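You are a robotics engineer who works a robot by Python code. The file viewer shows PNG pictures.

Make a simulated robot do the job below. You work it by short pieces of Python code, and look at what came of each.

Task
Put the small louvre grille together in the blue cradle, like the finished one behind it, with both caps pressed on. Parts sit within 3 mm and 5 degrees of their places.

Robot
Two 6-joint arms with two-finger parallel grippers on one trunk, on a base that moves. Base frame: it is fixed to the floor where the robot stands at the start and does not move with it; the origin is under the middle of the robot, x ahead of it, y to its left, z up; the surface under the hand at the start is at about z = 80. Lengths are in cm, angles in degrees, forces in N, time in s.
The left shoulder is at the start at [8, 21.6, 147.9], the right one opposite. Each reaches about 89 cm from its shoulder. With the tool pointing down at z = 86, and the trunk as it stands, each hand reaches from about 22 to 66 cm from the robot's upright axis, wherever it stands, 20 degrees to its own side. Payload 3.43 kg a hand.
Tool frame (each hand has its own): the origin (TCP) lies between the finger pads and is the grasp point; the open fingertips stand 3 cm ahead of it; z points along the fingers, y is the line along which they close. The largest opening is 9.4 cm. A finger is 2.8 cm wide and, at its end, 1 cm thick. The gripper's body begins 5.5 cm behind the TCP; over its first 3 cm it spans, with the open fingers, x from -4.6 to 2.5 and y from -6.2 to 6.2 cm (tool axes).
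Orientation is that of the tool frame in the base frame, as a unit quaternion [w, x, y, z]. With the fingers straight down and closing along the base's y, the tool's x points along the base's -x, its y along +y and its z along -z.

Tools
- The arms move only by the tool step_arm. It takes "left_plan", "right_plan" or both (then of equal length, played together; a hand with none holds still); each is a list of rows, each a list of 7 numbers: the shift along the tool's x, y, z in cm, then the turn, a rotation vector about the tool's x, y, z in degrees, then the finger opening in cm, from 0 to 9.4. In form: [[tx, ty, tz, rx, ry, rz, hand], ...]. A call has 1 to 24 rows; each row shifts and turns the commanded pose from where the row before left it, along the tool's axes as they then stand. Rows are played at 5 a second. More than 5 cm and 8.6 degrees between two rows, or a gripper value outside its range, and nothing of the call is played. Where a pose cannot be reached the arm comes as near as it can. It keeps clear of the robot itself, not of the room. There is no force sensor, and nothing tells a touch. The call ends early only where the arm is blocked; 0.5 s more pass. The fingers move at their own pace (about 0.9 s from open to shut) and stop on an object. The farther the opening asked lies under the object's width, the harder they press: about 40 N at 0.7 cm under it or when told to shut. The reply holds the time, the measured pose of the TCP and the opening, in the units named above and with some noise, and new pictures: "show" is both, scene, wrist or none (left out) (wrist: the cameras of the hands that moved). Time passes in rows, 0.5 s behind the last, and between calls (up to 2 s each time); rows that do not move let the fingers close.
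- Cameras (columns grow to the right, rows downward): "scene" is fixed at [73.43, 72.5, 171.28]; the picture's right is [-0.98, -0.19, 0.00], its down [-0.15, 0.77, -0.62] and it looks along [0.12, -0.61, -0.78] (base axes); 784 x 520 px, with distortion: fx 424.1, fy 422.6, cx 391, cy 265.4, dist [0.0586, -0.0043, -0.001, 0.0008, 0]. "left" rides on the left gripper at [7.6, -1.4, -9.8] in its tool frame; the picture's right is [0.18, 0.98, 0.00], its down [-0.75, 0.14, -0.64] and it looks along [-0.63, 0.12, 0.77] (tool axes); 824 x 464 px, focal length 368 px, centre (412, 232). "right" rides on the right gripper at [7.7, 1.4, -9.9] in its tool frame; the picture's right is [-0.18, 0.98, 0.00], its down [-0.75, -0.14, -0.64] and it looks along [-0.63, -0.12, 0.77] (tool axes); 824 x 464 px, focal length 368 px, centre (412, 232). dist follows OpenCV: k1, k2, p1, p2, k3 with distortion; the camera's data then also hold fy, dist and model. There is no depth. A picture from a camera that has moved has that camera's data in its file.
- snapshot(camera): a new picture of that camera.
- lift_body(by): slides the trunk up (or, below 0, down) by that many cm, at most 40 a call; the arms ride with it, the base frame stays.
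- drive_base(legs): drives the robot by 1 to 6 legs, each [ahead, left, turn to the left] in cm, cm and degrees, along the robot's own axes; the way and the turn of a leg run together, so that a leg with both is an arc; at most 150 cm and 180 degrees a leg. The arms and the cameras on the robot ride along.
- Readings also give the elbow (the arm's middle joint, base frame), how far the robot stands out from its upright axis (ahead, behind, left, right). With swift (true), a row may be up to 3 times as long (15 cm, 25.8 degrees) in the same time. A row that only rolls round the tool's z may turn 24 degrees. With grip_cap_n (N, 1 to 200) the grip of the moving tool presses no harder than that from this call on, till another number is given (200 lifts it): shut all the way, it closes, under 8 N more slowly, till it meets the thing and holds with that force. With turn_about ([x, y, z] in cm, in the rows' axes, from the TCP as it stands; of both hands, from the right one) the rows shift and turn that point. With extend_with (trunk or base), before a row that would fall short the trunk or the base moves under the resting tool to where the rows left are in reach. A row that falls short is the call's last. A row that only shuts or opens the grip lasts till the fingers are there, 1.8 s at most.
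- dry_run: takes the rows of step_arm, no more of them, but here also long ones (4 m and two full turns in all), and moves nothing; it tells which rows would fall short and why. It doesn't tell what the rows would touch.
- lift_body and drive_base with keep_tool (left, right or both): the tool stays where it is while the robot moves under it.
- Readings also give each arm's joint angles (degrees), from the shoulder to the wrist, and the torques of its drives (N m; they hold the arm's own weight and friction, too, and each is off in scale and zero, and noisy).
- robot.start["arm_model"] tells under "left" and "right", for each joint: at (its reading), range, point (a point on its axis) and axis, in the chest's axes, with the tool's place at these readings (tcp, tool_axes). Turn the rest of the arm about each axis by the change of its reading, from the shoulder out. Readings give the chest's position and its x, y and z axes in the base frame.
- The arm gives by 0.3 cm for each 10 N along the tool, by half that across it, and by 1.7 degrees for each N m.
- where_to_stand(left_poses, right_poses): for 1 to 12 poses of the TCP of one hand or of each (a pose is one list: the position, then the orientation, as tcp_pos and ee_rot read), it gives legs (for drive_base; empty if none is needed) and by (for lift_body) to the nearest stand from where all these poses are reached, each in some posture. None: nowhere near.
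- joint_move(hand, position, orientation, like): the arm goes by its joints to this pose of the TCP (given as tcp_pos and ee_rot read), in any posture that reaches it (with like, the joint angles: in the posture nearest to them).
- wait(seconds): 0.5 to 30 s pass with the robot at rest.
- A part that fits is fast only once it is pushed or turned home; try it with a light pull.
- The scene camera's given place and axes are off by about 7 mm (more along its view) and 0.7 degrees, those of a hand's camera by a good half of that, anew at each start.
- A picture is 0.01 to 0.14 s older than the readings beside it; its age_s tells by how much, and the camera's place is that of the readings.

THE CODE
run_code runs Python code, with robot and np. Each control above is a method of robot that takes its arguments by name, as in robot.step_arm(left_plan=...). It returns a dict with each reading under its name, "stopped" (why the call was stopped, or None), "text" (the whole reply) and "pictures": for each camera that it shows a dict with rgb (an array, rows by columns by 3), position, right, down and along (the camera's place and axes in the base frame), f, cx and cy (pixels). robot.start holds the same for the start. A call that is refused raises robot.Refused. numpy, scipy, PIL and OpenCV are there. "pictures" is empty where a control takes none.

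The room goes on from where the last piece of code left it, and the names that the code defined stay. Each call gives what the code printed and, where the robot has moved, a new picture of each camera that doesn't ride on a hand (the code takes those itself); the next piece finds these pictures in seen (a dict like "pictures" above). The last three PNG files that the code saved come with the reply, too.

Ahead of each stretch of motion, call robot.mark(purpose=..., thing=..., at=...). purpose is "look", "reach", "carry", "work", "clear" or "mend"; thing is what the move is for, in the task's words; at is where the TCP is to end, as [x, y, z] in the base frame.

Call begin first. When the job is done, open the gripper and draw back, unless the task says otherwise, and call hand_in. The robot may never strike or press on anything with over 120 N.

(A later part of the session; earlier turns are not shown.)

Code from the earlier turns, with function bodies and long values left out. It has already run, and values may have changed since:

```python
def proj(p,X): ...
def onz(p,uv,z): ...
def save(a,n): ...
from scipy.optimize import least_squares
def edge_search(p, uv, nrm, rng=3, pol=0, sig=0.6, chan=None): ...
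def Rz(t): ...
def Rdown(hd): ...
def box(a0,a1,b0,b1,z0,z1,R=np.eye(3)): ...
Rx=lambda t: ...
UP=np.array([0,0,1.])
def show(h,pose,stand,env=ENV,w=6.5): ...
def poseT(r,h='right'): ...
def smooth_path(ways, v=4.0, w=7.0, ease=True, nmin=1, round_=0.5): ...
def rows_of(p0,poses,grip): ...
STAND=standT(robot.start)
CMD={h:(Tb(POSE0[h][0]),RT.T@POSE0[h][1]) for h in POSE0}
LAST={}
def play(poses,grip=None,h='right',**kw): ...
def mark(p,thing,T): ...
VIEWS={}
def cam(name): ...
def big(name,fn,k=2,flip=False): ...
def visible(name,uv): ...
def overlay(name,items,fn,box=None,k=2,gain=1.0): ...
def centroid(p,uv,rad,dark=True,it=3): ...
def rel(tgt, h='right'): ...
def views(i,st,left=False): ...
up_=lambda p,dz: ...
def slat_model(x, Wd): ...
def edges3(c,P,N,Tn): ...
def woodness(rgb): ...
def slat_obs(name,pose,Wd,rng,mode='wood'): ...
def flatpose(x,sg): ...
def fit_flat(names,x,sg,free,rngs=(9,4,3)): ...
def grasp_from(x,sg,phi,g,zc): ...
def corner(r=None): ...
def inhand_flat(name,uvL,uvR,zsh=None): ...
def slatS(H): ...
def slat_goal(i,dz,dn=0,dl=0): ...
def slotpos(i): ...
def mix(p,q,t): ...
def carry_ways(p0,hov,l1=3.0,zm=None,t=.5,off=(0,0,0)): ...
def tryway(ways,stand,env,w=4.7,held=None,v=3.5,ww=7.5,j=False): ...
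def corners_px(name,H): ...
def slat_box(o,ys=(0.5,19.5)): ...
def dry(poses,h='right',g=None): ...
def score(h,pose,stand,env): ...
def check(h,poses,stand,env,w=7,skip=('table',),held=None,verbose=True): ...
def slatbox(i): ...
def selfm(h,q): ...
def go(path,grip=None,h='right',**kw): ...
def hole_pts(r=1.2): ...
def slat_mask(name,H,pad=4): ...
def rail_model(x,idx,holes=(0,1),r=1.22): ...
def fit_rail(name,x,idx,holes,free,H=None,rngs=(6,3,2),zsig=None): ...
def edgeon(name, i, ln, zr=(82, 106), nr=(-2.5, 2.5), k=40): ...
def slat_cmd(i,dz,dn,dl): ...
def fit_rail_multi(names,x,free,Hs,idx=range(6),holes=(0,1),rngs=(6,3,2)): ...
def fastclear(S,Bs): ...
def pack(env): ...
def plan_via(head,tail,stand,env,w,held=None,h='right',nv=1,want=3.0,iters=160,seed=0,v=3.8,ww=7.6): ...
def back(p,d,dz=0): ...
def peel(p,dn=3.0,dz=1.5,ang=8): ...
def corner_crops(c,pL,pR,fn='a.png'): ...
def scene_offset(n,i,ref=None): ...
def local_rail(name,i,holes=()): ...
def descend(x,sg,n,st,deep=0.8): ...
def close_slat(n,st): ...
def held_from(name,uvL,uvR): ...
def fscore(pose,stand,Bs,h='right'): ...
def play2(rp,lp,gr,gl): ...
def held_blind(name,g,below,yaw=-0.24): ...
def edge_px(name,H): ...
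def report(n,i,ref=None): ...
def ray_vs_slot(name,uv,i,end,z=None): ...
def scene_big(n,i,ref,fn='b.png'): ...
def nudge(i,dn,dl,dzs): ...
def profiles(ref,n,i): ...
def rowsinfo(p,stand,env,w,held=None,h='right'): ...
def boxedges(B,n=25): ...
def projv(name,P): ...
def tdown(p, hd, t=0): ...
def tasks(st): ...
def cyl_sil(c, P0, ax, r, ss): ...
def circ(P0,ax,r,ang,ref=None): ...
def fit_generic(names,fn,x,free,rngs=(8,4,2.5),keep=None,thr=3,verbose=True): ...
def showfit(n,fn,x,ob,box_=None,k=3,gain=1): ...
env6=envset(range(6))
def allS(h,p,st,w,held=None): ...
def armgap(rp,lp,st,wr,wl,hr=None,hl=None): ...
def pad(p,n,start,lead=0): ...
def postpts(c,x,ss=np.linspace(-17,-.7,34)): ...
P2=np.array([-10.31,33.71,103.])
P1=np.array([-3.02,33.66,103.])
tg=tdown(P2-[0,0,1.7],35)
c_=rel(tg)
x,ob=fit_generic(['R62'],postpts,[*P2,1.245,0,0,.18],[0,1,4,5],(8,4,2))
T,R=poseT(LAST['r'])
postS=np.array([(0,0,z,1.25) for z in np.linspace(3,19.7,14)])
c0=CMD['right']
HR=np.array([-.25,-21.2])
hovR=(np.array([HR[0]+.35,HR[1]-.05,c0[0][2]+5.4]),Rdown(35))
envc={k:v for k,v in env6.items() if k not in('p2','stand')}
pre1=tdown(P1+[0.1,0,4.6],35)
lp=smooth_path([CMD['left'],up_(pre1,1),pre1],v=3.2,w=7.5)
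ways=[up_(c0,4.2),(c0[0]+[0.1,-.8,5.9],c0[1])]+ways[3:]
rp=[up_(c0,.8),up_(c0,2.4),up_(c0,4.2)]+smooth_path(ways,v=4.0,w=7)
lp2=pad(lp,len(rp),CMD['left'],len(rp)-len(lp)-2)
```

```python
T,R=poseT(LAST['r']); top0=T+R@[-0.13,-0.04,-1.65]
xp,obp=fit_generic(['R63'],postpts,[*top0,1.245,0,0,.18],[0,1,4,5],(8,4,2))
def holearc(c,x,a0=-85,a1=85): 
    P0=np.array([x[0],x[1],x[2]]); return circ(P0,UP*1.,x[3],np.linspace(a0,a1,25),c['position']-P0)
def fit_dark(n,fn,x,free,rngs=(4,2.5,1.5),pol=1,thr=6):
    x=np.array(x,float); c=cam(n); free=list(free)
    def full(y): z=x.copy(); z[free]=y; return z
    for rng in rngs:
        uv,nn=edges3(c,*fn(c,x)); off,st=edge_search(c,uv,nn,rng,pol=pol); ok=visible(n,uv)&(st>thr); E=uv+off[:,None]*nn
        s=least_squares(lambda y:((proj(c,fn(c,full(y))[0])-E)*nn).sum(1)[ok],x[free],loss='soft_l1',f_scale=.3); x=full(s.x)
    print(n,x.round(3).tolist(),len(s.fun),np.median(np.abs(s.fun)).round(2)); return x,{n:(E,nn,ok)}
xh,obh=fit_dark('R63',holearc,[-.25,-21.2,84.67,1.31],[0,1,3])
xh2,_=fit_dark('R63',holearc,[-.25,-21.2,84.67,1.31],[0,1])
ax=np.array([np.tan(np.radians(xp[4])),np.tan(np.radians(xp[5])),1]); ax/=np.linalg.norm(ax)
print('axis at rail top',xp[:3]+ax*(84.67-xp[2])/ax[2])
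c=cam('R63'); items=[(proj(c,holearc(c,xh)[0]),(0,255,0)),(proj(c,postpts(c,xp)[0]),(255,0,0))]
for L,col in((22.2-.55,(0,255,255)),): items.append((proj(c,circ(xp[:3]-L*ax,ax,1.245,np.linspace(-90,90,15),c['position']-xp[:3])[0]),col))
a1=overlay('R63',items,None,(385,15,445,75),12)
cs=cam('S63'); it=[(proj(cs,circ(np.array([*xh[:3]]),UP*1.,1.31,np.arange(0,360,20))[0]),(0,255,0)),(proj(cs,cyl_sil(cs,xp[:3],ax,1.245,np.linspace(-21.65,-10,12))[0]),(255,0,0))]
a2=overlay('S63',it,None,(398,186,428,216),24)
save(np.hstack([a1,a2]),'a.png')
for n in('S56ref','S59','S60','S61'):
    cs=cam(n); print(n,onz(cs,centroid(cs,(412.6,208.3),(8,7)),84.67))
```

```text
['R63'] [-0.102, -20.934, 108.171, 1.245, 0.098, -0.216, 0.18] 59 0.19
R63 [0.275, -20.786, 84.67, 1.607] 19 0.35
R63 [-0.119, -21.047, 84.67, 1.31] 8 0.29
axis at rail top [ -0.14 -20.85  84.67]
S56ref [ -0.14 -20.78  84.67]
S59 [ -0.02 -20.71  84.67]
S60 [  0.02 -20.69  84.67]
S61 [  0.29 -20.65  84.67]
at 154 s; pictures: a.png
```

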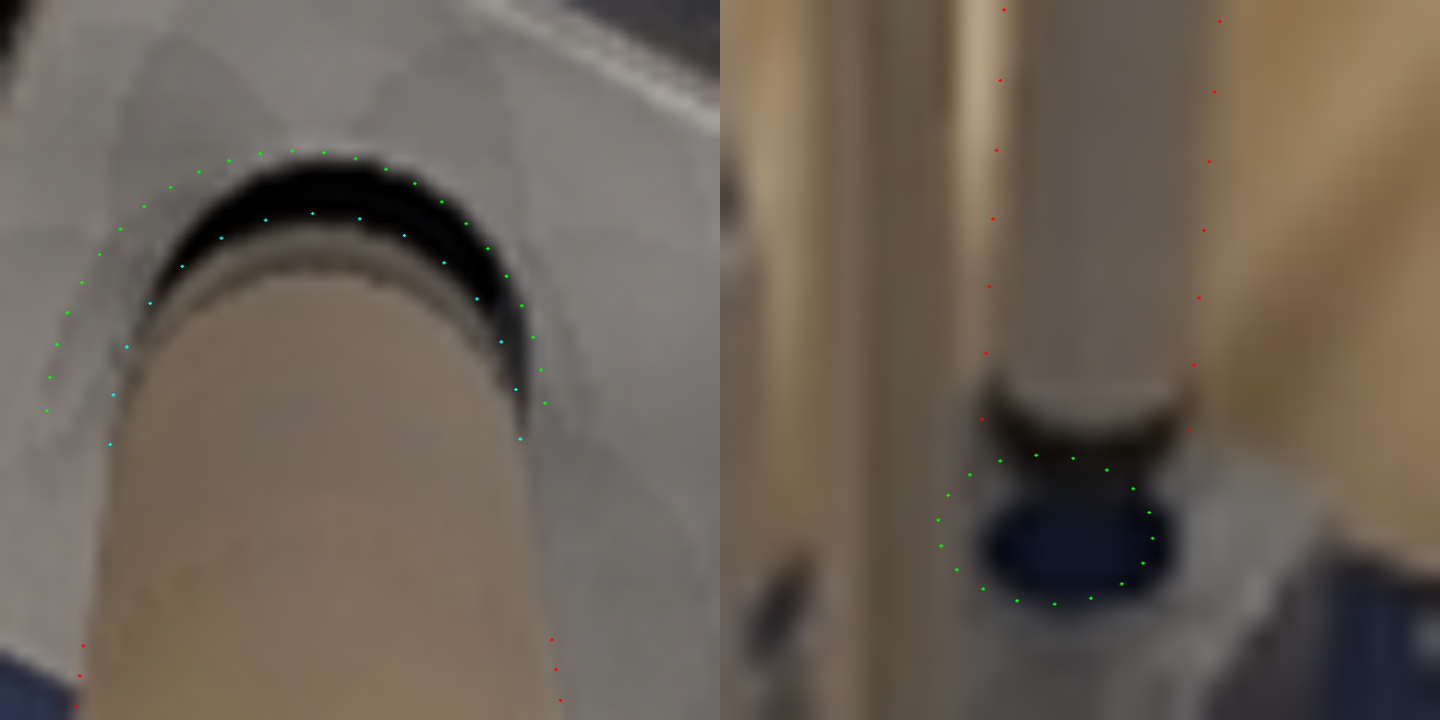

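```python
def fit_crescent(n,fn,x,free,pol):
    return fit_dark(n,fn,x,free,(3,2,1.5,1.5),pol,thr=12)
xh,obh=fit_crescent('R63',lambda c,x:holearc(c,x,-65,75),[-.1,-20.9,84.67,1.28],[0,1],1)
xh3,_=fit_crescent('R63',lambda c,x:holearc(c,x,-65,75),xh,[0,1,3],1)
def footarc(c,x):
    P0=xp[:3]-x[0]*ax; return circ(P0,ax,1.245,np.linspace(-50,50,15),c['position']-P0)
xf,obf=fit_crescent('R63',footarc,[21.3],[0],-1)
c=cam('R63'); a1=overlay('R63',[(proj(c,holearc(c,xh)[0]),(0,255,0)),(proj(c,footarc(c,xf)[0]),(255,0,0))],None,(385,15,445,75),12)
cs=cam('S63'); it=[(proj(cs,circ(np.array([*xh[:3]]),UP*1.,1.28,np.arange(0,360,20))[0]),(0,255,0)),(proj(cs,circ(xp[:3]-xf[0]*ax,ax,1.245,np.arange(0,360,20))[0]),(255,0,0))]
save(np.hstack([a1,overlay('S63',it,None,(398,186,428,216),24)]),'a.png')
```

```text
R63 [-0.072, -20.692, 84.67, 1.28] 25 0.12
R63 [-0.054, -20.685, 84.67, 1.295] 25 0.11
R63 [21.39] 14 0.13
at 154 s; pictures: a.png
```

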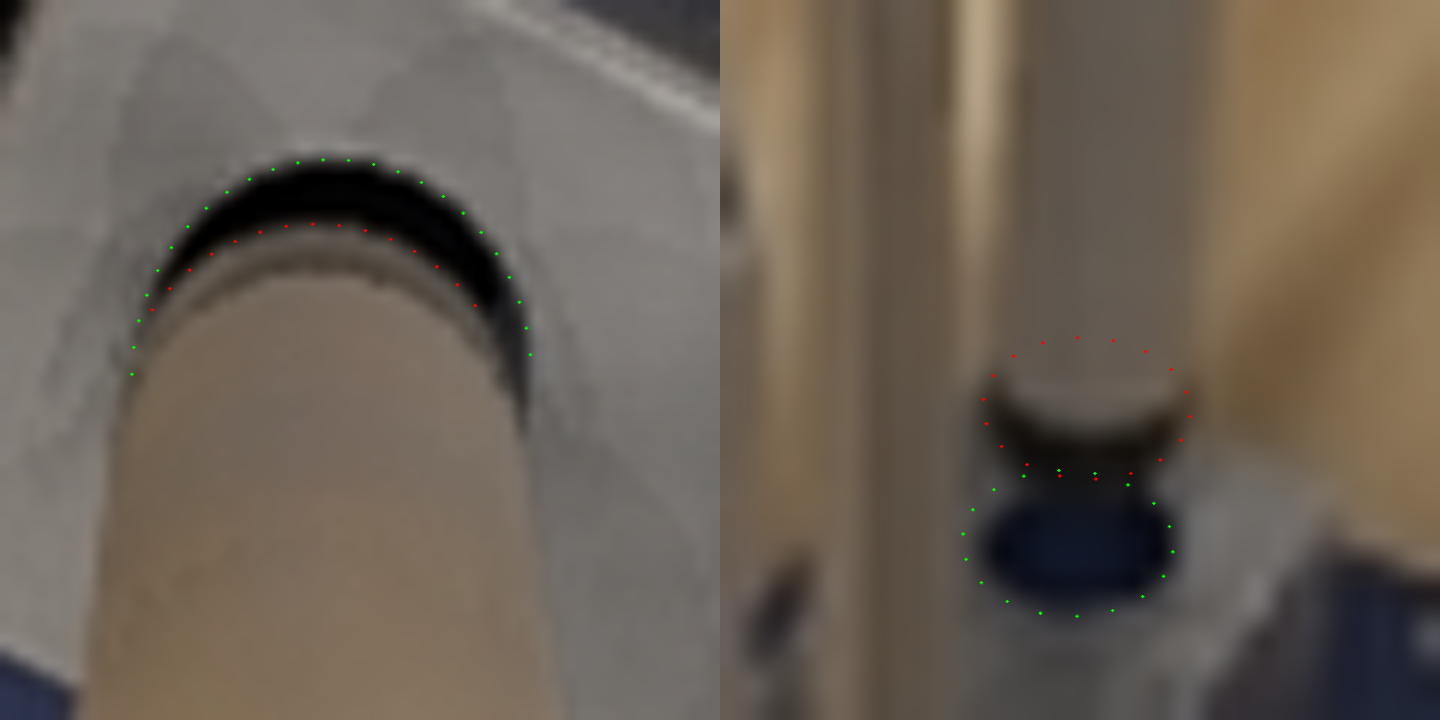

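```python
def down(h,d,dzs):
    T,R=CMD[h]; return [(T+[d[0],d[1],-z],R) for z in dzs]
print(LAST['r']['right_joint torques'])
mark('carry','right post',poseT(LAST['r'])[0]+[.08,.16,-2.7]); r=go(down('right',(.08,.16),(0.5,1.3,2.0,2.7)))
print(r['right_joint torques']); views(64,6)
save(np.hstack([overlay('R64',[],None,(365,15,465,115),7),overlay('S64',[],None,(398,186,433,221),20)]),'a.png')
```

```text
[1.41, 17.6, -0.4, 4.48, 0.22, -0.07, -0.25]
t 155.5 at [  0.01 -20.95 103.96] err [-0.17  0.14  0.36] rot [ 0.1   0.05 -0.02] grip 2.41 chest z 150.59
[1.04, 18.16, -0.86, 4.7, 0.22, 0.19, -0.31]
at 156 s; pictures: scene, a.png
```

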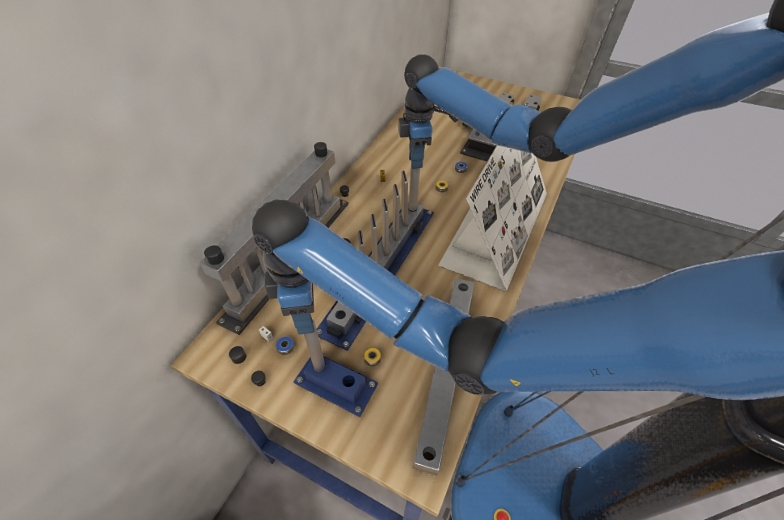

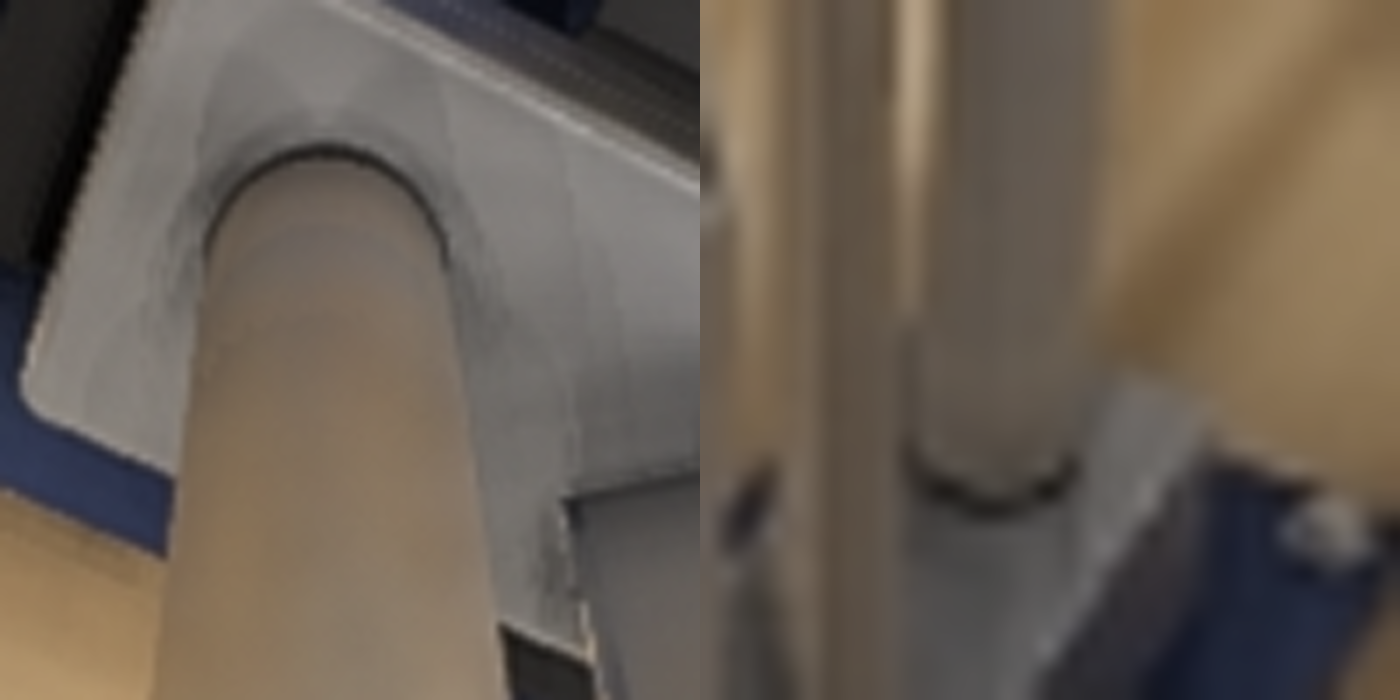

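```python
xl,obl=fit_generic(['L63'],postpts,[*P1,1.245,0,0,.18],[0,1,3],(8,4,2))
TL,RL=VIEWS['L63']['T'],VIEWS['L63']['R']; print(RL.T@(xl[:3]-TL))
tgL=tdown(xl[:3]-[0,0,1.7],35); cL_=(tgL[0]+CMD['left'][0]-TL, CMD['left'][1]@RL.T@tgL[1])
lp=[up_(cL_,5.5),up_(cL_,3.6),up_(cL_,1.8),up_(cL_,.5),cL_]; rp=down('right',(0,0),(0.7,1.6,2.4,2.85,3.15))
mark('work','right post',poseT(LAST['r'])[0]-[0,0,2.8]); r=play2(rp,lp,1.0,4.6)
print(r['right_joint torques']); views(65,6,left=True)
xl2,obl=fit_generic(['L65'],postpts,[*xl[:3],1.245,0,0,.18],[0,1,4,5],(8,4,2)); TL,RL=poseT(r,'left'); print(RL.T@(xl2[:3]-TL))
save(np.hstack([overlay('R65',[],None,(280,20,560,340),3),showfit('L65',postpts,xl2,obl,(280,20,560,340),3)]),'a.png')
```

```text
['L63'] [-3.355, 33.754, 103.0, 1.236, 0.0, 0.0, 0.18] 91 0.23
[-0.01  0.1   4.89]
t 157.6 at [ -0.21 -20.88 101.22] err [-0.39  0.21  0.77] rot [ 0.    0.   -0.02] grip 2.41 | at [ -3.2   33.8  101.27] err [-0.23  0.03  0.26] rot [ 0.14 -0.31 -0.03] grip 4.54
[1.05, 13.21, -0.73, 2.74, 0.31, 0.34, -0.28]
['L65'] [-3.143, 33.877, 103.0, 1.245, 0.076, 0.302, 0.18] 89 0.22
[-0.1   0.02 -1.73]
at 158 s; pictures: scene, a.png
```

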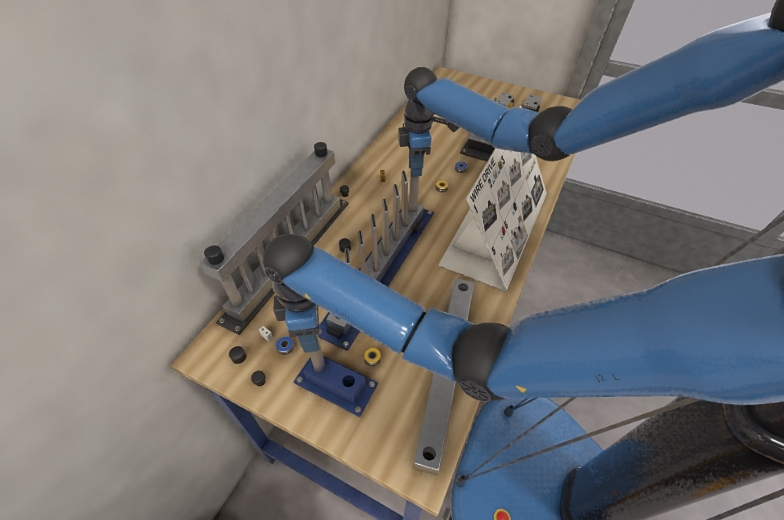

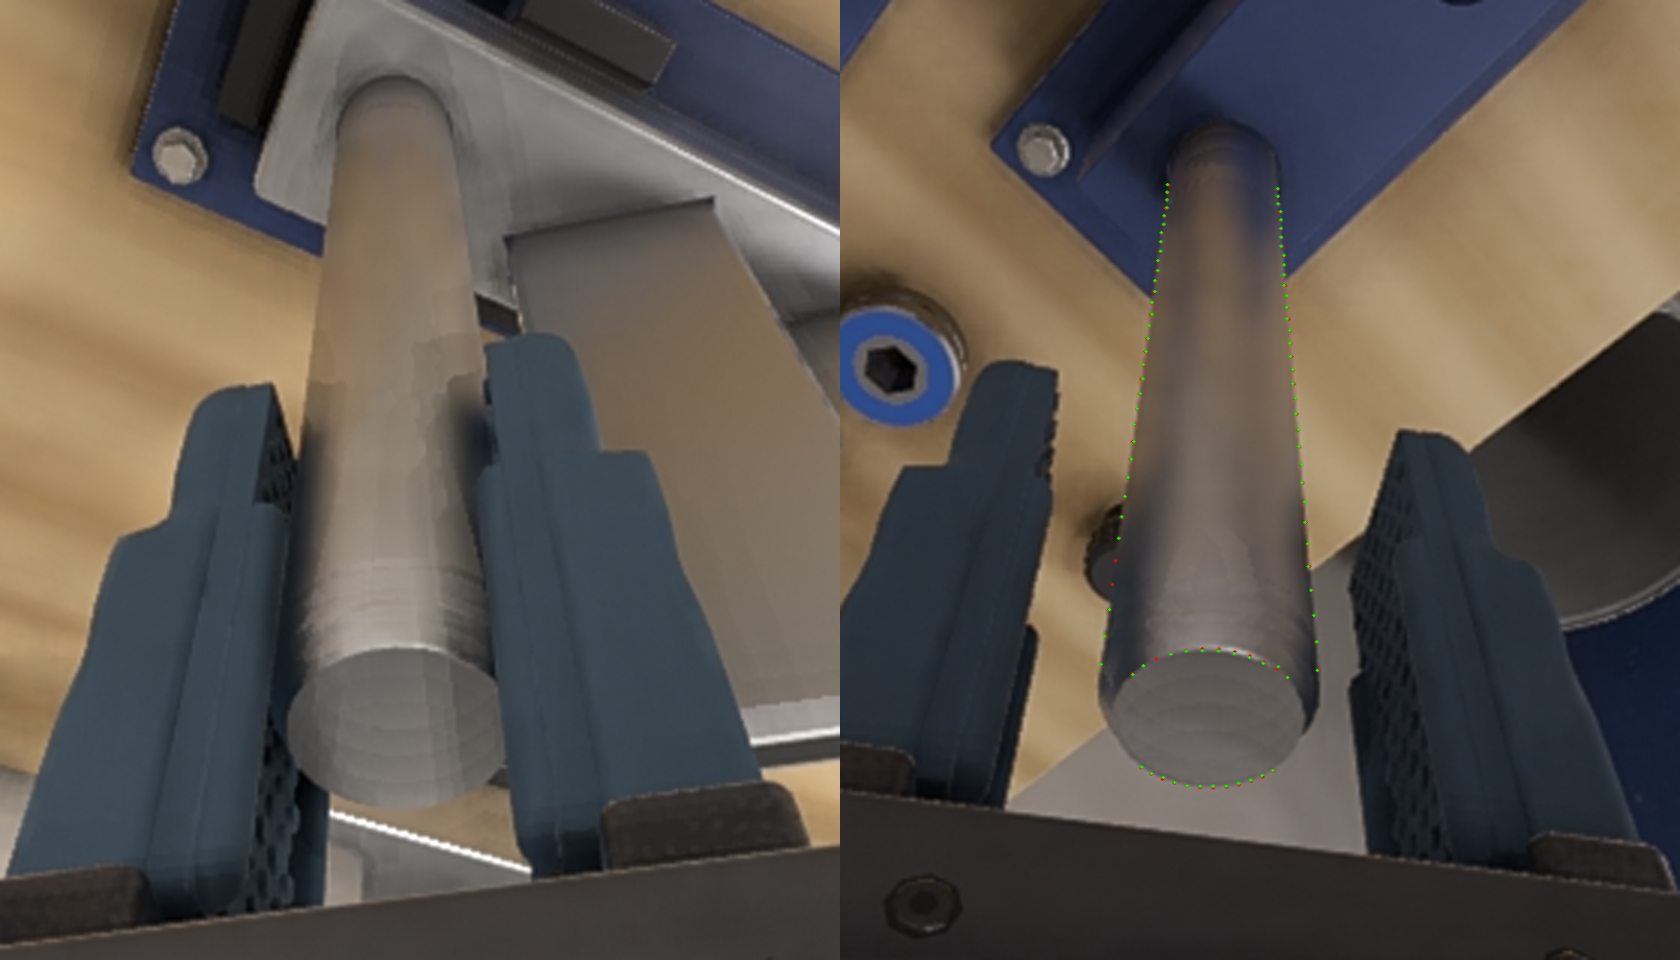

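```python
HSS=41.0
def toprail_pts(c,x,ends=True):
    # x: a,b,yaw,ztop,width,length,hole spacing,hole radius, pitch(deg, + = left end up)
    Rr=Rz(np.radians(x[2]))@Rx(np.radians(x[8])); o=np.array([x[0],x[1],x[3]]); P=[];N=[];Tn=[]
    for sg in(1,-1):
        Q=circ(np.array([0,sg*x[6]/2,0]),UP*1.,x[7],np.arange(0,360,12)); P+=list(Q[0]);N+=list(Q[1]);Tn+=list(Q[2])
    return np.array(P)@Rr.T+o,np.array(N)@Rr.T,np.array(Tn)@Rr.T
xt,obt=fit_dark('S59',toprail_pts,[-27.3,18.9,11.4,83.75,5,46.2,41.0,1.3,0],[0,1,2,6],(3,2,1.5),pol=1,thr=8)
for n in('S56ref','S53'): fit_dark(n,toprail_pts,xt,[0,1,2,6],(2,1.5),pol=1,thr=8)
SG=20.5-3.85
def railgrasp(x,h,dz=0,t=-20):
    u=Rz(np.radians(x[2]))@[0,1.,0]; sg=1 if h=='left' else -1
    return tdown(np.array([x[0],x[1],x[3]-0.2+dz])+sg*SG*u,-90*sg+x[2],t)
envq={k:v for k,v in env6.items() if k not in('p1','p2')}; envq['pr']=box(-1.35,1.15,-22,-19.5,80,103)
for h in CMD:
    for dz in(0,5): print(h,show(h,railgrasp(xt,h,dz),STAND,{k:v for k,v in envq.items() if k!='toprail'},7.5))
print(armgap([railgrasp(xt,'right')],[railgrasp(xt,'left')],STAND,7.5,7.5))
c0=up_(CMD['right'],0.5); preR=railgrasp(xt,'right',5)
p1_=(c0[0]+[-2.0,-1.4,2.2],c0[1]); p2_=(c0[0]+[-4.5,-1.4,3.5],c0[1])
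CMDs=CMD['right']; cands=[]
for seed in range(3):
    p=plan_via([c0,p1_,p2_],[up_(preR,2),preR],STAND,envq,7,nv=2,iters=250,seed=seed,want=3.5); cands.append(p); check('right',p[3:],STAND,envq,7)
```

```text
S59 [-27.323, 18.76, 11.405, 83.75, 5.0, 46.2, 41.054, 1.3, 0.0] 60 0.24
S56ref [-27.322, 18.757, 11.407, 83.75, 5.0, 46.2, 41.059, 1.3, 0.0] 60 0.23
S53 [-27.322, 18.756, 11.407, 83.75, 5.0, 46.2, 41.059, 1.3, 0.0] 60 0.23
left ([-18.0, -9.0, 85.0, -18.0, -86.0, -58.0], (13.1, 'fence'), (5.6, 'leg'))
left ([-18.0, -11.0, 96.0, -18.0, -94.0, -61.0], (12.2, 'fence'), (10.2, 'leg'))
right ([-28.0, 0.0, 75.0, -19.0, -82.0, -69.0], (12.5, 'sign'), (3.3, 'sign'))
right ([-28.0, -2.0, 87.0, -19.0, -91.0, -72.0], (13.6, 'sign'), (3.9, 'sign'))
[11.5]
right 14 rows; arm (5.1, 'sign', 4) tool (2.1, 'toprail', 13) held (99, '') joints 6.2 self 0.5 dq 13 q [-28.  -2.  87. -19. -91. -72.]
right 15 rows; arm (9.7, 'sign', 2) tool (2.1, 'toprail', 14) held (99, '') joints 5.8 self 1.5 dq 5 q [-28.  -2.  87. -19. -91. -72.]
right 15 rows; arm (9.3, 'sign', 4) tool (2.1, 'toprail', 14) held (99, '') joints 4.0 self 1.0 dq 7 q [-28.  -2.  87. -19. -91. -72.]
at 158 s; pictures: none, as the robot has not moved
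```

```python
cL0=CMD['left']
mark('reach','left post',poseT(LAST['r'],'left')[0])
r=play2([c0,c0],[cL0,cL0],[2.4,4.6],[4.6,1.0])
views(66,6,left=True); xl2,obl=fit_generic(['L66'],postpts,[*xl2[:3],1.245,0,0,.18],[0,1,4,5],(8,4,2)); TL,RL=poseT(r,'left'); topL=RL.T@(xl2[:3]-TL); print(topL)
hovL=(np.array([0.05,20.25,cL0[0][2]+4.9]),Rdown(35))
lp=[up_(cL0,.8),up_(cL0,2.4),up_(cL0,4.2)]+smooth_path([up_(cL0,4.2),(cL0[0]+[0.1,-1.,5.6],cL0[1]),up_(hovL,.4),hovL],v=3.5,w=7)
envc={k:v for k,v in envq.items()}; check('left',lp[3:],STAND,envc,2.5,held=postS)
rp=cands[1]; n=max(len(rp),len(lp)); lp2=pad(lp,n,cL0); rp2=pad(rp,n,c0); print(armgap(rp2,lp2,STAND,7.5,2.5,None,postS))
gr=np.r_[[4.6]*3,np.linspace(4.6,7.4,n-3)]
print(robot.dry_run(right_plan=rows_of(CMD['right'],rp2,gr),left_plan=rows_of(CMD['left'],lp2,1.0))['text'][:300]); rowsinfo(rp2,STAND,envq,5.5)
```

```text
t 159.2 at [ -0.18 -20.88 101.18] err [-0.36  0.21  0.23] rot [ 0.    0.   -0.02] grip 4.59 | at [ -3.23  33.83 101.26] err [-0.26  0.06  0.25] rot [ 0.14 -0.31 -0.03] grip 2.38
['L66'] [-3.186, 33.893, 103.0, 1.245, 0.324, 0.362, 0.18] 59 0.24
[-0.08  0.02 -1.74]
left 6 rows; arm (14.9, 'fence', 0) tool (2.7, 's0', 5) held (0.2, 'brail', 5) joints 8.2 self 11.9 dq 5 q [ -17.   39.   61.    0. -100.   51.]
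[31.9 31.9 31.9 31.9 31.9 27.4 21.1 15.7 11.6  8.9  7.7  7.6  8.2  9.5 11.3 12.4 13.7 14.4]
every row is in reach
0 [ -0.6 -21.6 101.8] tilt 0 (8.9, 'sign') (0.7, 'pr')  jm 20 sm 14.0 [16, 35, 60, 0, -95, -50]
1 [ -2.7 -22.4 103.5] tilt 0 (9.0, 'sign') (2.0, 'pr')  jm 14 sm 12.2 [18, 32, 69, 0, -101, -52]
2 [ -5.1 -23.5 105.4] tilt 4 (9.3, 'sign') (3.4, 'pr')  jm 10 sm 10.5 [18, 28, 79, -4, -105, -54]
3 [ -6.6 -24.3 106.9] tilt 10 (9.7, 'sign') (5.0, 'pr')  jm 8 sm 9.8 [17, 25, 86, -10, -107, -59]
4 [ -7.3 -22.1 107.3] tilt 14 (9.6, 'sign') (4.0, 'pr')  jm 7 sm 8.2 [13, 22, 90, -14, -108, -62]
5 [ -7.9 -18.9 107.5] tilt 17 (9.6, 'sign') (3.7, 'pr')  jm 7 sm 6.6 [8, 20, 94, -18, -108, -65]
6 [ -8.4 -15.7 107.6] tilt 21 (9.6, 'sign') (4.6, 'pr')  jm 6 sm 5.6 [3, 18, 96, -22, -109, -69]
7 [ -9.  -12.5 107.7] tilt 24 (10.0, 'sign') (4.9, 'sign')  jm 6 sm 4.7 [-2, 16, 98, -25, -109, -72]
8 [ -9.5  -9.3 107.9] tilt 27 (10.9, 'sign') (4.3, 'sign')  jm 5 sm 3.9 [-8, 15, 99, -29, -110, -74]
9 [-10.2  -6.3 107.7] tilt 30 (12.1, 'sign') (3.7, 'sign')  jm 5 sm 3.1 [-13, 14, 99, -32, -110, -77]
10 [-11.8  -4.3 106. ] tilt 30 (12.5, 'sign') (3.4, 'sign')  jm 6 sm 1.4 [-16, 12, 100, -31, -109, -77]
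11 [-14.   -3.1 103.3] tilt 28 (12.5, 'sign') (3.9, 'sign')  jm 8 sm 1.6 [-18, 8, 100, -29, -107, -77]
12 [-16.1  -1.9 100.5] tilt 26 (12.4, 'sign') (4.5, 'sign')  jm 10 sm 2.0 [-20, 5, 99, -27, -105, -76]
13 [-18.3  -0.7  97.7] tilt 24 (12.6, 'sign') (3.4, 'sign')  jm 13 sm 2.4 [-22, 2, 98, -25, -102, -75]
14 [-20.5   0.5  95. ] tilt 23 (13.0, 'sign') (3.4, 'sign')  jm 15 sm 2.8 [-24, 0, 96, -23, -100, -74]
15 [-22.6   1.7  92.2] tilt 21 (13.6, 'sign') (3.9, 'sign')  jm 18 sm 3.2 [-26, -2, 94, -20, -97, -74]
16 [-23.8   2.3  89.7] tilt 20 (13.7, 'sign') (2.9, 'toprail')  jm 22 sm 3.4 [-28, -3, 90, -19, -93, -72]
17 [-24.    2.4  88.6] tilt 20 (13.5, 'sign') (1.8, 'toprail')  jm 24 sm 3.3 [-28, -3, 88, -19, -91, -72]
at 159 s; pictures: scene
```

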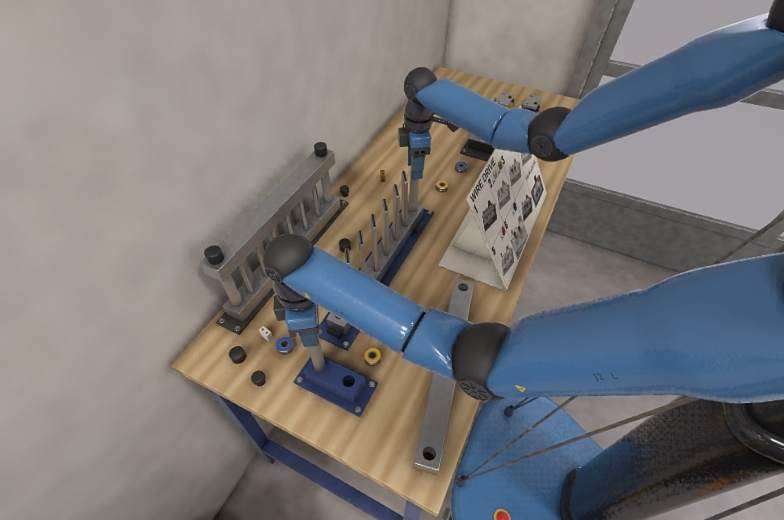

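```python
mark('carry','left post',hovL[0]); r=play2(rp2,lp2,gr,1.0)
views(67,6,left=True); big('R67','a.png',2)
TL,RL=poseT(r,'left'); xp,obp=fit_generic(['L67'],postpts,[*(TL+RL@topL),1.245,0,0,.18],[0,1,4,5],(8,4,2))
ax=np.array([np.tan(np.radians(xp[4])),np.tan(np.radians(xp[5])),1]); ax/=np.linalg.norm(ax); print('axis at rail top',xp[:3]+ax*(84.67-xp[2])/ax[2])
c=cam('L67'); save(overlay('L67',[(proj(c,holearc(c,[-.1,20.3,84.67,1.29])[0]),(0,255,0)),(proj(c,footarc(c,[21.4])[0]),(255,0,0))],None,(370,15,450,95),12),'b.png')
```

```text
t 163.5 at [-24.37   2.61  88.85] err [-0.34  0.17  0.3 ] rot [-0.02 -0.12  0.22] grip 7.69 | at [ -0.22  20.15 106.3 ] err [-0.27 -0.1   0.39] rot [-0.16 -0.2  -0.24] grip 2.38
['L67'] [-0.178, 20.233, 108.04, 1.245, 0.312, 0.489, 0.18] 60 0.2
axis at rail top [-0.3  20.03 84.67]
at 164 s; pictures: scene, a.png, b.png
```

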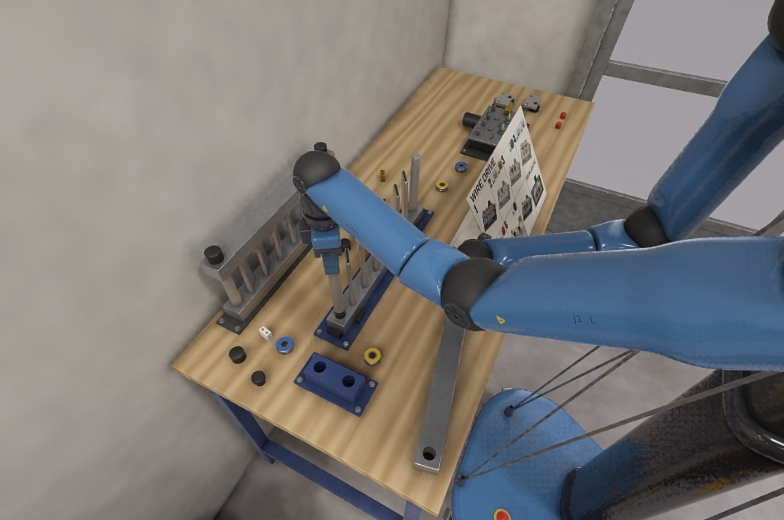

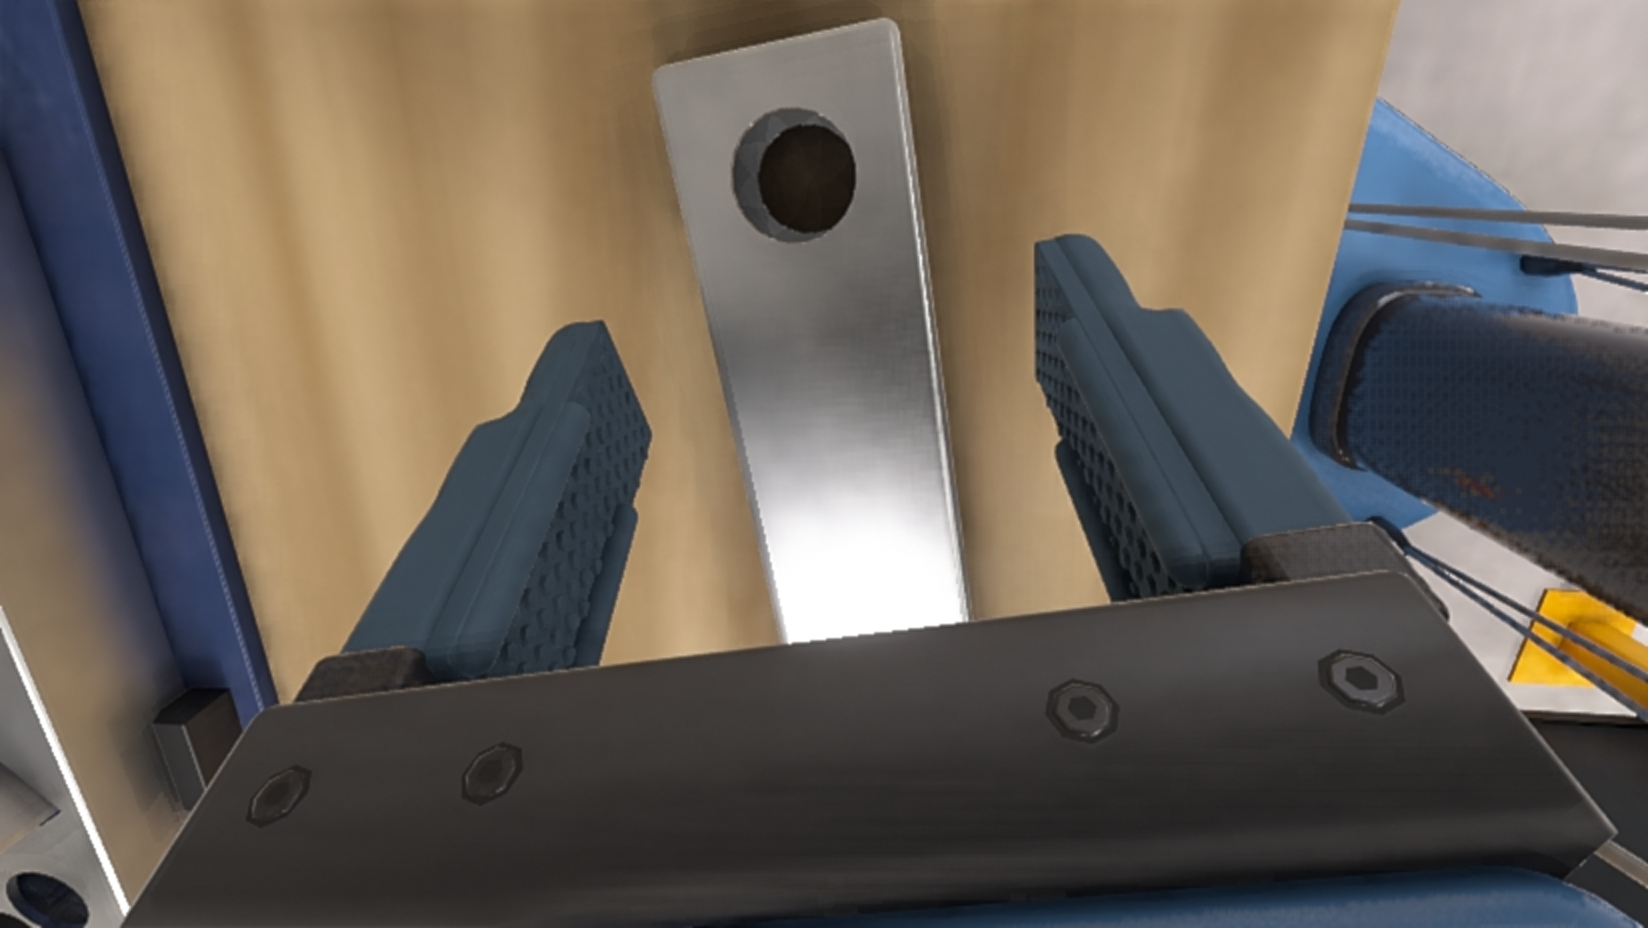

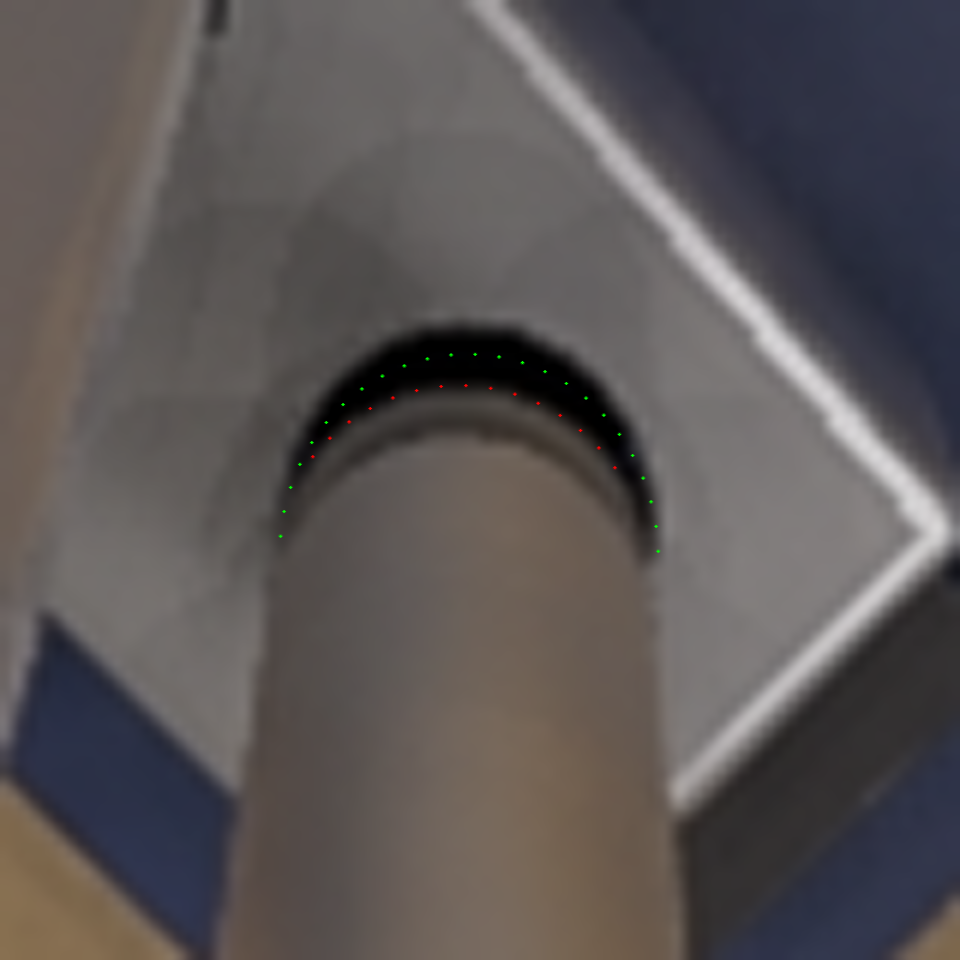

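```python
xh,obh=fit_crescent('L67',lambda c,x:holearc(c,x,-70,75),[-.28,20.18,84.67,1.29],[0,1],1)
xh3,_=fit_crescent('L67',lambda c,x:holearc(c,x,-70,75),xh,[0,1,3],1)
xf,obf=fit_crescent('L67',footarc,[21.4],[0],-1)
A=xp[:3]+ax*(84.67-xp[2])/ax[2]; F=xp[:3]-22*ax; print('foot',F,'shift',xh[:2]-F[:2])
c=cam('L67'); a1=overlay('L67',[(proj(c,holearc(c,xh)[0]),(0,255,0)),(proj(c,footarc(c,xf)[0]),(255,0,0))],None,(380,30,440,90),12)
cs=cam('S67'); it=[(proj(cs,circ(np.array([*xh[:3]]),UP*1.,1.28,np.arange(0,360,20))[0]),(0,255,0)),(proj(cs,circ(xp[:3]-xf[0]*ax,ax,1.245,np.arange(0,360,20))[0]),(255,0,0))]
save(np.hstack([a1,overlay('S67',it,None,(324,294,354,324),24)]),'a.png'); print(LAST['r']['left_joint torques'])
```

```text
L67 [-0.211, 20.178, 84.67, 1.29] 25 0.16
L67 [-0.23, 20.156, 84.67, 1.27] 25 0.1
L67 [21.346] 15 0.16
foot [-0.3  20.05 86.04] shift [0.09 0.13]
[-0.36, 18.23, 0.86, 8.09, -0.03, 0.11, -0.13]
at 164 s; pictures: a.png
```

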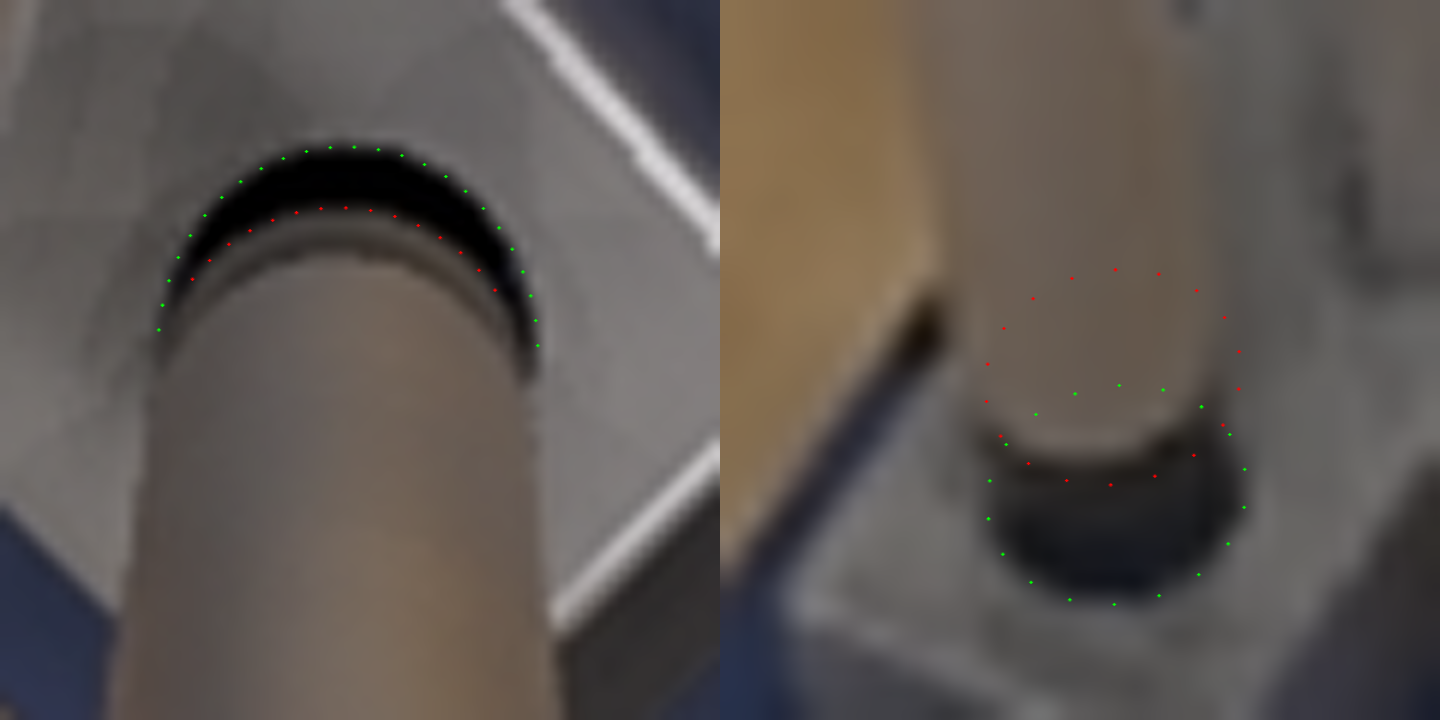

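```python
mark('carry','left post',poseT(LAST['r'],'left')[0]+[.05,.1,-2.5]); r=go(down('left',(.05,.10),(0.5,1.2,1.8,2.5)),h='left')
print(r['left_joint torques']); views(68,6,left=True)
save(np.hstack([overlay('L68',[],None,(360,20,460,120),7),overlay('S68',[],None,(322,294,357,329),20)]),'a.png')
```

```text
t 164.8 at [ -0.14  20.35 103.74] err [-0.24 -0.    0.33] rot [-0.3   0.11 -0.36] grip 2.38 chest z 150.57
[0.46, 18.71, 0.62, 8.05, -0.06, 0.2, -0.06]
at 165 s; pictures: scene, a.png
```

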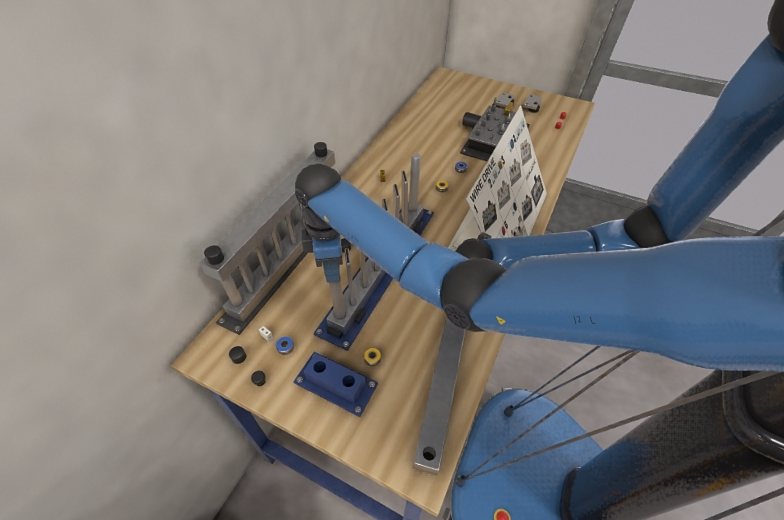

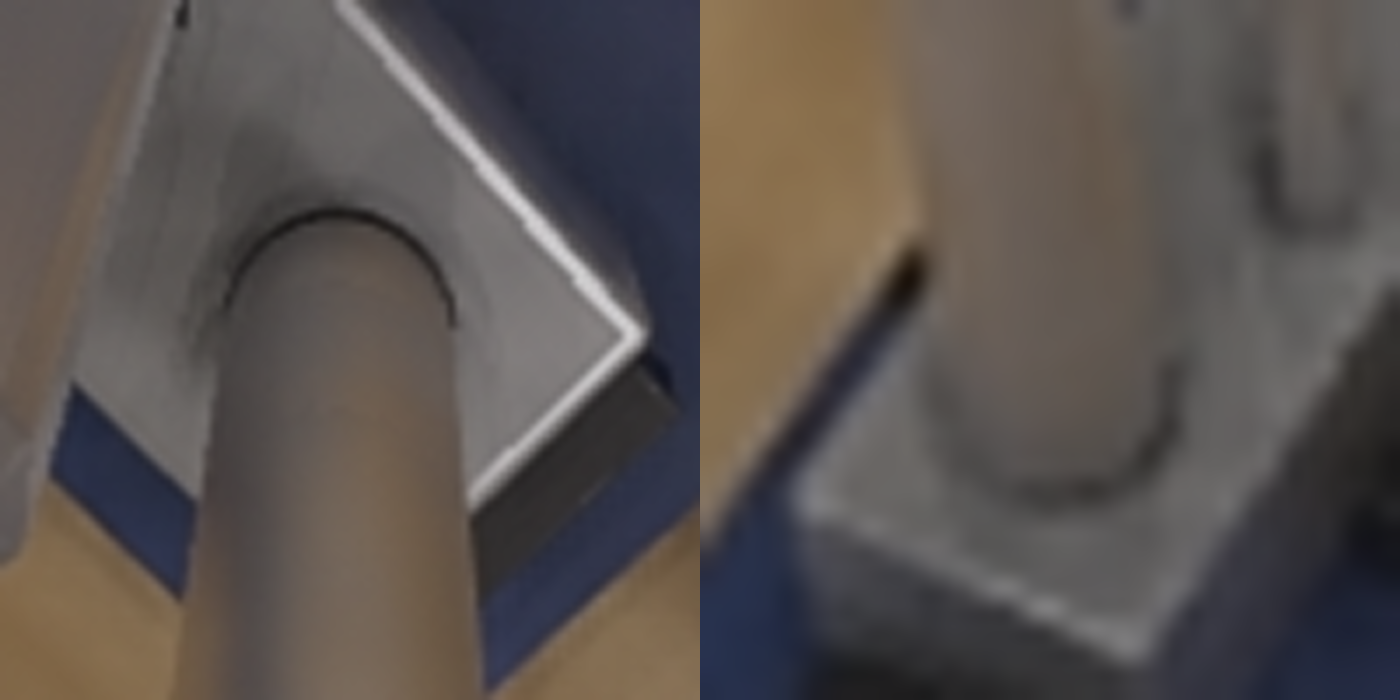

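```python
mark('work','left post',poseT(LAST['r'],'left')[0]-[0,0,2.6]); r=go(down('left',(-.03,-.02),(0.7,1.6,2.3,2.75,3.05)),h='left')
print(r['left_joint torques']); views(69,6,left=True); big('L69','a.png',2)
envq['pl']=box(-1.35,1.15,19.05,21.55,80,103)
c0=up_(CMD['left'],0.5); preL=railgrasp(xt,'left',5)
p1_=up_(c0,3.0); p2_=(c0[0]+[-1.5,1.5,5.2],c0[1]); cands=[]
for seed in range(3):
    p=plan_via([c0,p1_,p2_],[up_(preL,2),preL],STAND,envq,7,h='left',nv=1,iters=200,seed=seed,want=3.5); cands.append(p); check('left',p[3:],STAND,envq,7); print(armgap([CMD['right']]*len(p),p,STAND,7.7,7).min())
rowsinfo(cands[0],STAND,envq,5.5,h='left')
```

```text
t 166.0 at [ -0.08  20.32 101.19] err [-0.15 -0.01  0.83] rot [-0.26  0.01 -0.36] grip 2.38 chest z 150.59
[-0.12, 13.35, 0.37, 5.66, -0.13, 0.45, -0.04]
left 16 rows; arm (9.3, 'fence', 11) tool (1.5, 'pl', 0) held (99, '') joints 4.2 self 1.2 dq 9 q [-18. -12.  96. -18. -94. -62.]
8.8
left 17 rows; arm (9.9, 'fence', 13) tool (0.6, 'pl', 0) held (99, '') joints 3.9 self 1.6 dq 7 q [-18. -12.  96. -18. -94. -62.]
9.5
left 16 rows; arm (9.5, 'fence', 12) tool (1.2, 'pl', 0) held (99, '') joints 4.1 self 1.5 dq 9 q [-18. -12.  96. -18. -94. -62.]
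9.1
0 [ -0.   20.4 102.1] tilt 0 (14.7, 'fence') (1.1, 'pl')  jm 23 sm 15.9 [-17, 40, 52, 0, -92, 51]
1 [ -0.8  21.1 104.6] tilt 0 (14.7, 'fence') (0.2, 'pl')  jm 17 sm 15.0 [-16, 38, 60, 0, -98, 50]
2 [ -3.   22.2 105.4] tilt 1 (14.7, 'fence') (-0.7, 'pl')  jm 11 sm 13.1 [-16, 33, 69, 0, -104, 46]
3 [ -5.7  23.1 104.5] tilt 2 (14.7, 'fence') (1.8, 'pl')  jm 9 sm 10.8 [-16, 29, 76, -1, -106, 38]
4 [ -8.5  23.9 103.4] tilt 3 (14.7, 'fence') (4.8, 'pl')  jm 7 sm 8.5 [-16, 24, 81, -1, -108, 31]
5 [-11.2  24.7 102.4] tilt 4 (14.7, 'fence') (7.1, 'pl')  jm 6 sm 6.1 [-16, 20, 86, -2, -109, 23]
6 [-14.   25.5 101.3] tilt 5 (14.7, 'fence') (8.8, 'pl')  jm 5 sm 3.6 [-16, 15, 90, -2, -110, 16]
7 [-16.7  26.3 100.3] tilt 6 (14.7, 'fence') (11.2, 'pl')  jm 4 sm 1.2 [-17, 11, 94, -3, -111, 8]
8 [-19.5  27.1  99.2] tilt 7 (14.7, 'fence') (13.2, 'toprail')  jm 4 sm 1.9 [-17, 7, 98, -4, -111, 1]
9 [-22.3  27.9  98.2] tilt 8 (14.7, 'fence') (11.5, 'toprail')  jm 5 sm 2.7 [-18, 2, 102, -5, -110, -7]
10 [-25.   28.8  97.2] tilt 9 (14.7, 'fence') (10.1, 'toprail')  jm 6 sm 3.6 [-18, -2, 105, -6, -109, -14]
11 [-27.8  29.6  96.1] tilt 10 (14.2, 'fence') (9.1, 'toprail')  jm 7 sm 4.5 [-19, -7, 107, -7, -108, -20]
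12 [-30.5  30.4  95.1] tilt 11 (12.3, 'fence') (8.1, 'toprail')  jm 9 sm 5.5 [-20, -11, 109, -8, -106, -27]
13 [-33.3  31.2  94. ] tilt 12 (10.5, 'fence') (7.4, 'toprail')  jm 12 sm 6.6 [-22, -16, 111, -9, -103, -33]
14 [-35.5  32.   93. ] tilt 13 (9.3, 'fence') (6.3, 'toprail')  jm 14 sm 7.6 [-23, -20, 112, -10, -101, -39]
15 [-34.7  33.1  92.1] tilt 15 (9.8, 'fence') (5.3, 'toprail')  jm 15 sm 7.1 [-21, -18, 109, -13, -100, -48]
16 [-32.3  34.3  91. ] tilt 18 (11.2, 'fence') (4.2, 'toprail')  jm 16 sm 6.1 [-19, -15, 104, -16, -99, -57]
17 [-30.9  34.9  89.5] tilt 20 (12.1, 'fence') (2.7, 'toprail')  jm 19 sm 5.5 [-18, -12, 99, -17, -96, -61]
18 [-30.6  35.1  88.6] tilt 20 (12.3, 'fence') (1.8, 'toprail')  jm 21 sm 5.4 [-18, -12, 96, -18, -94, -62]
at 166 s; pictures: scene, a.png
```

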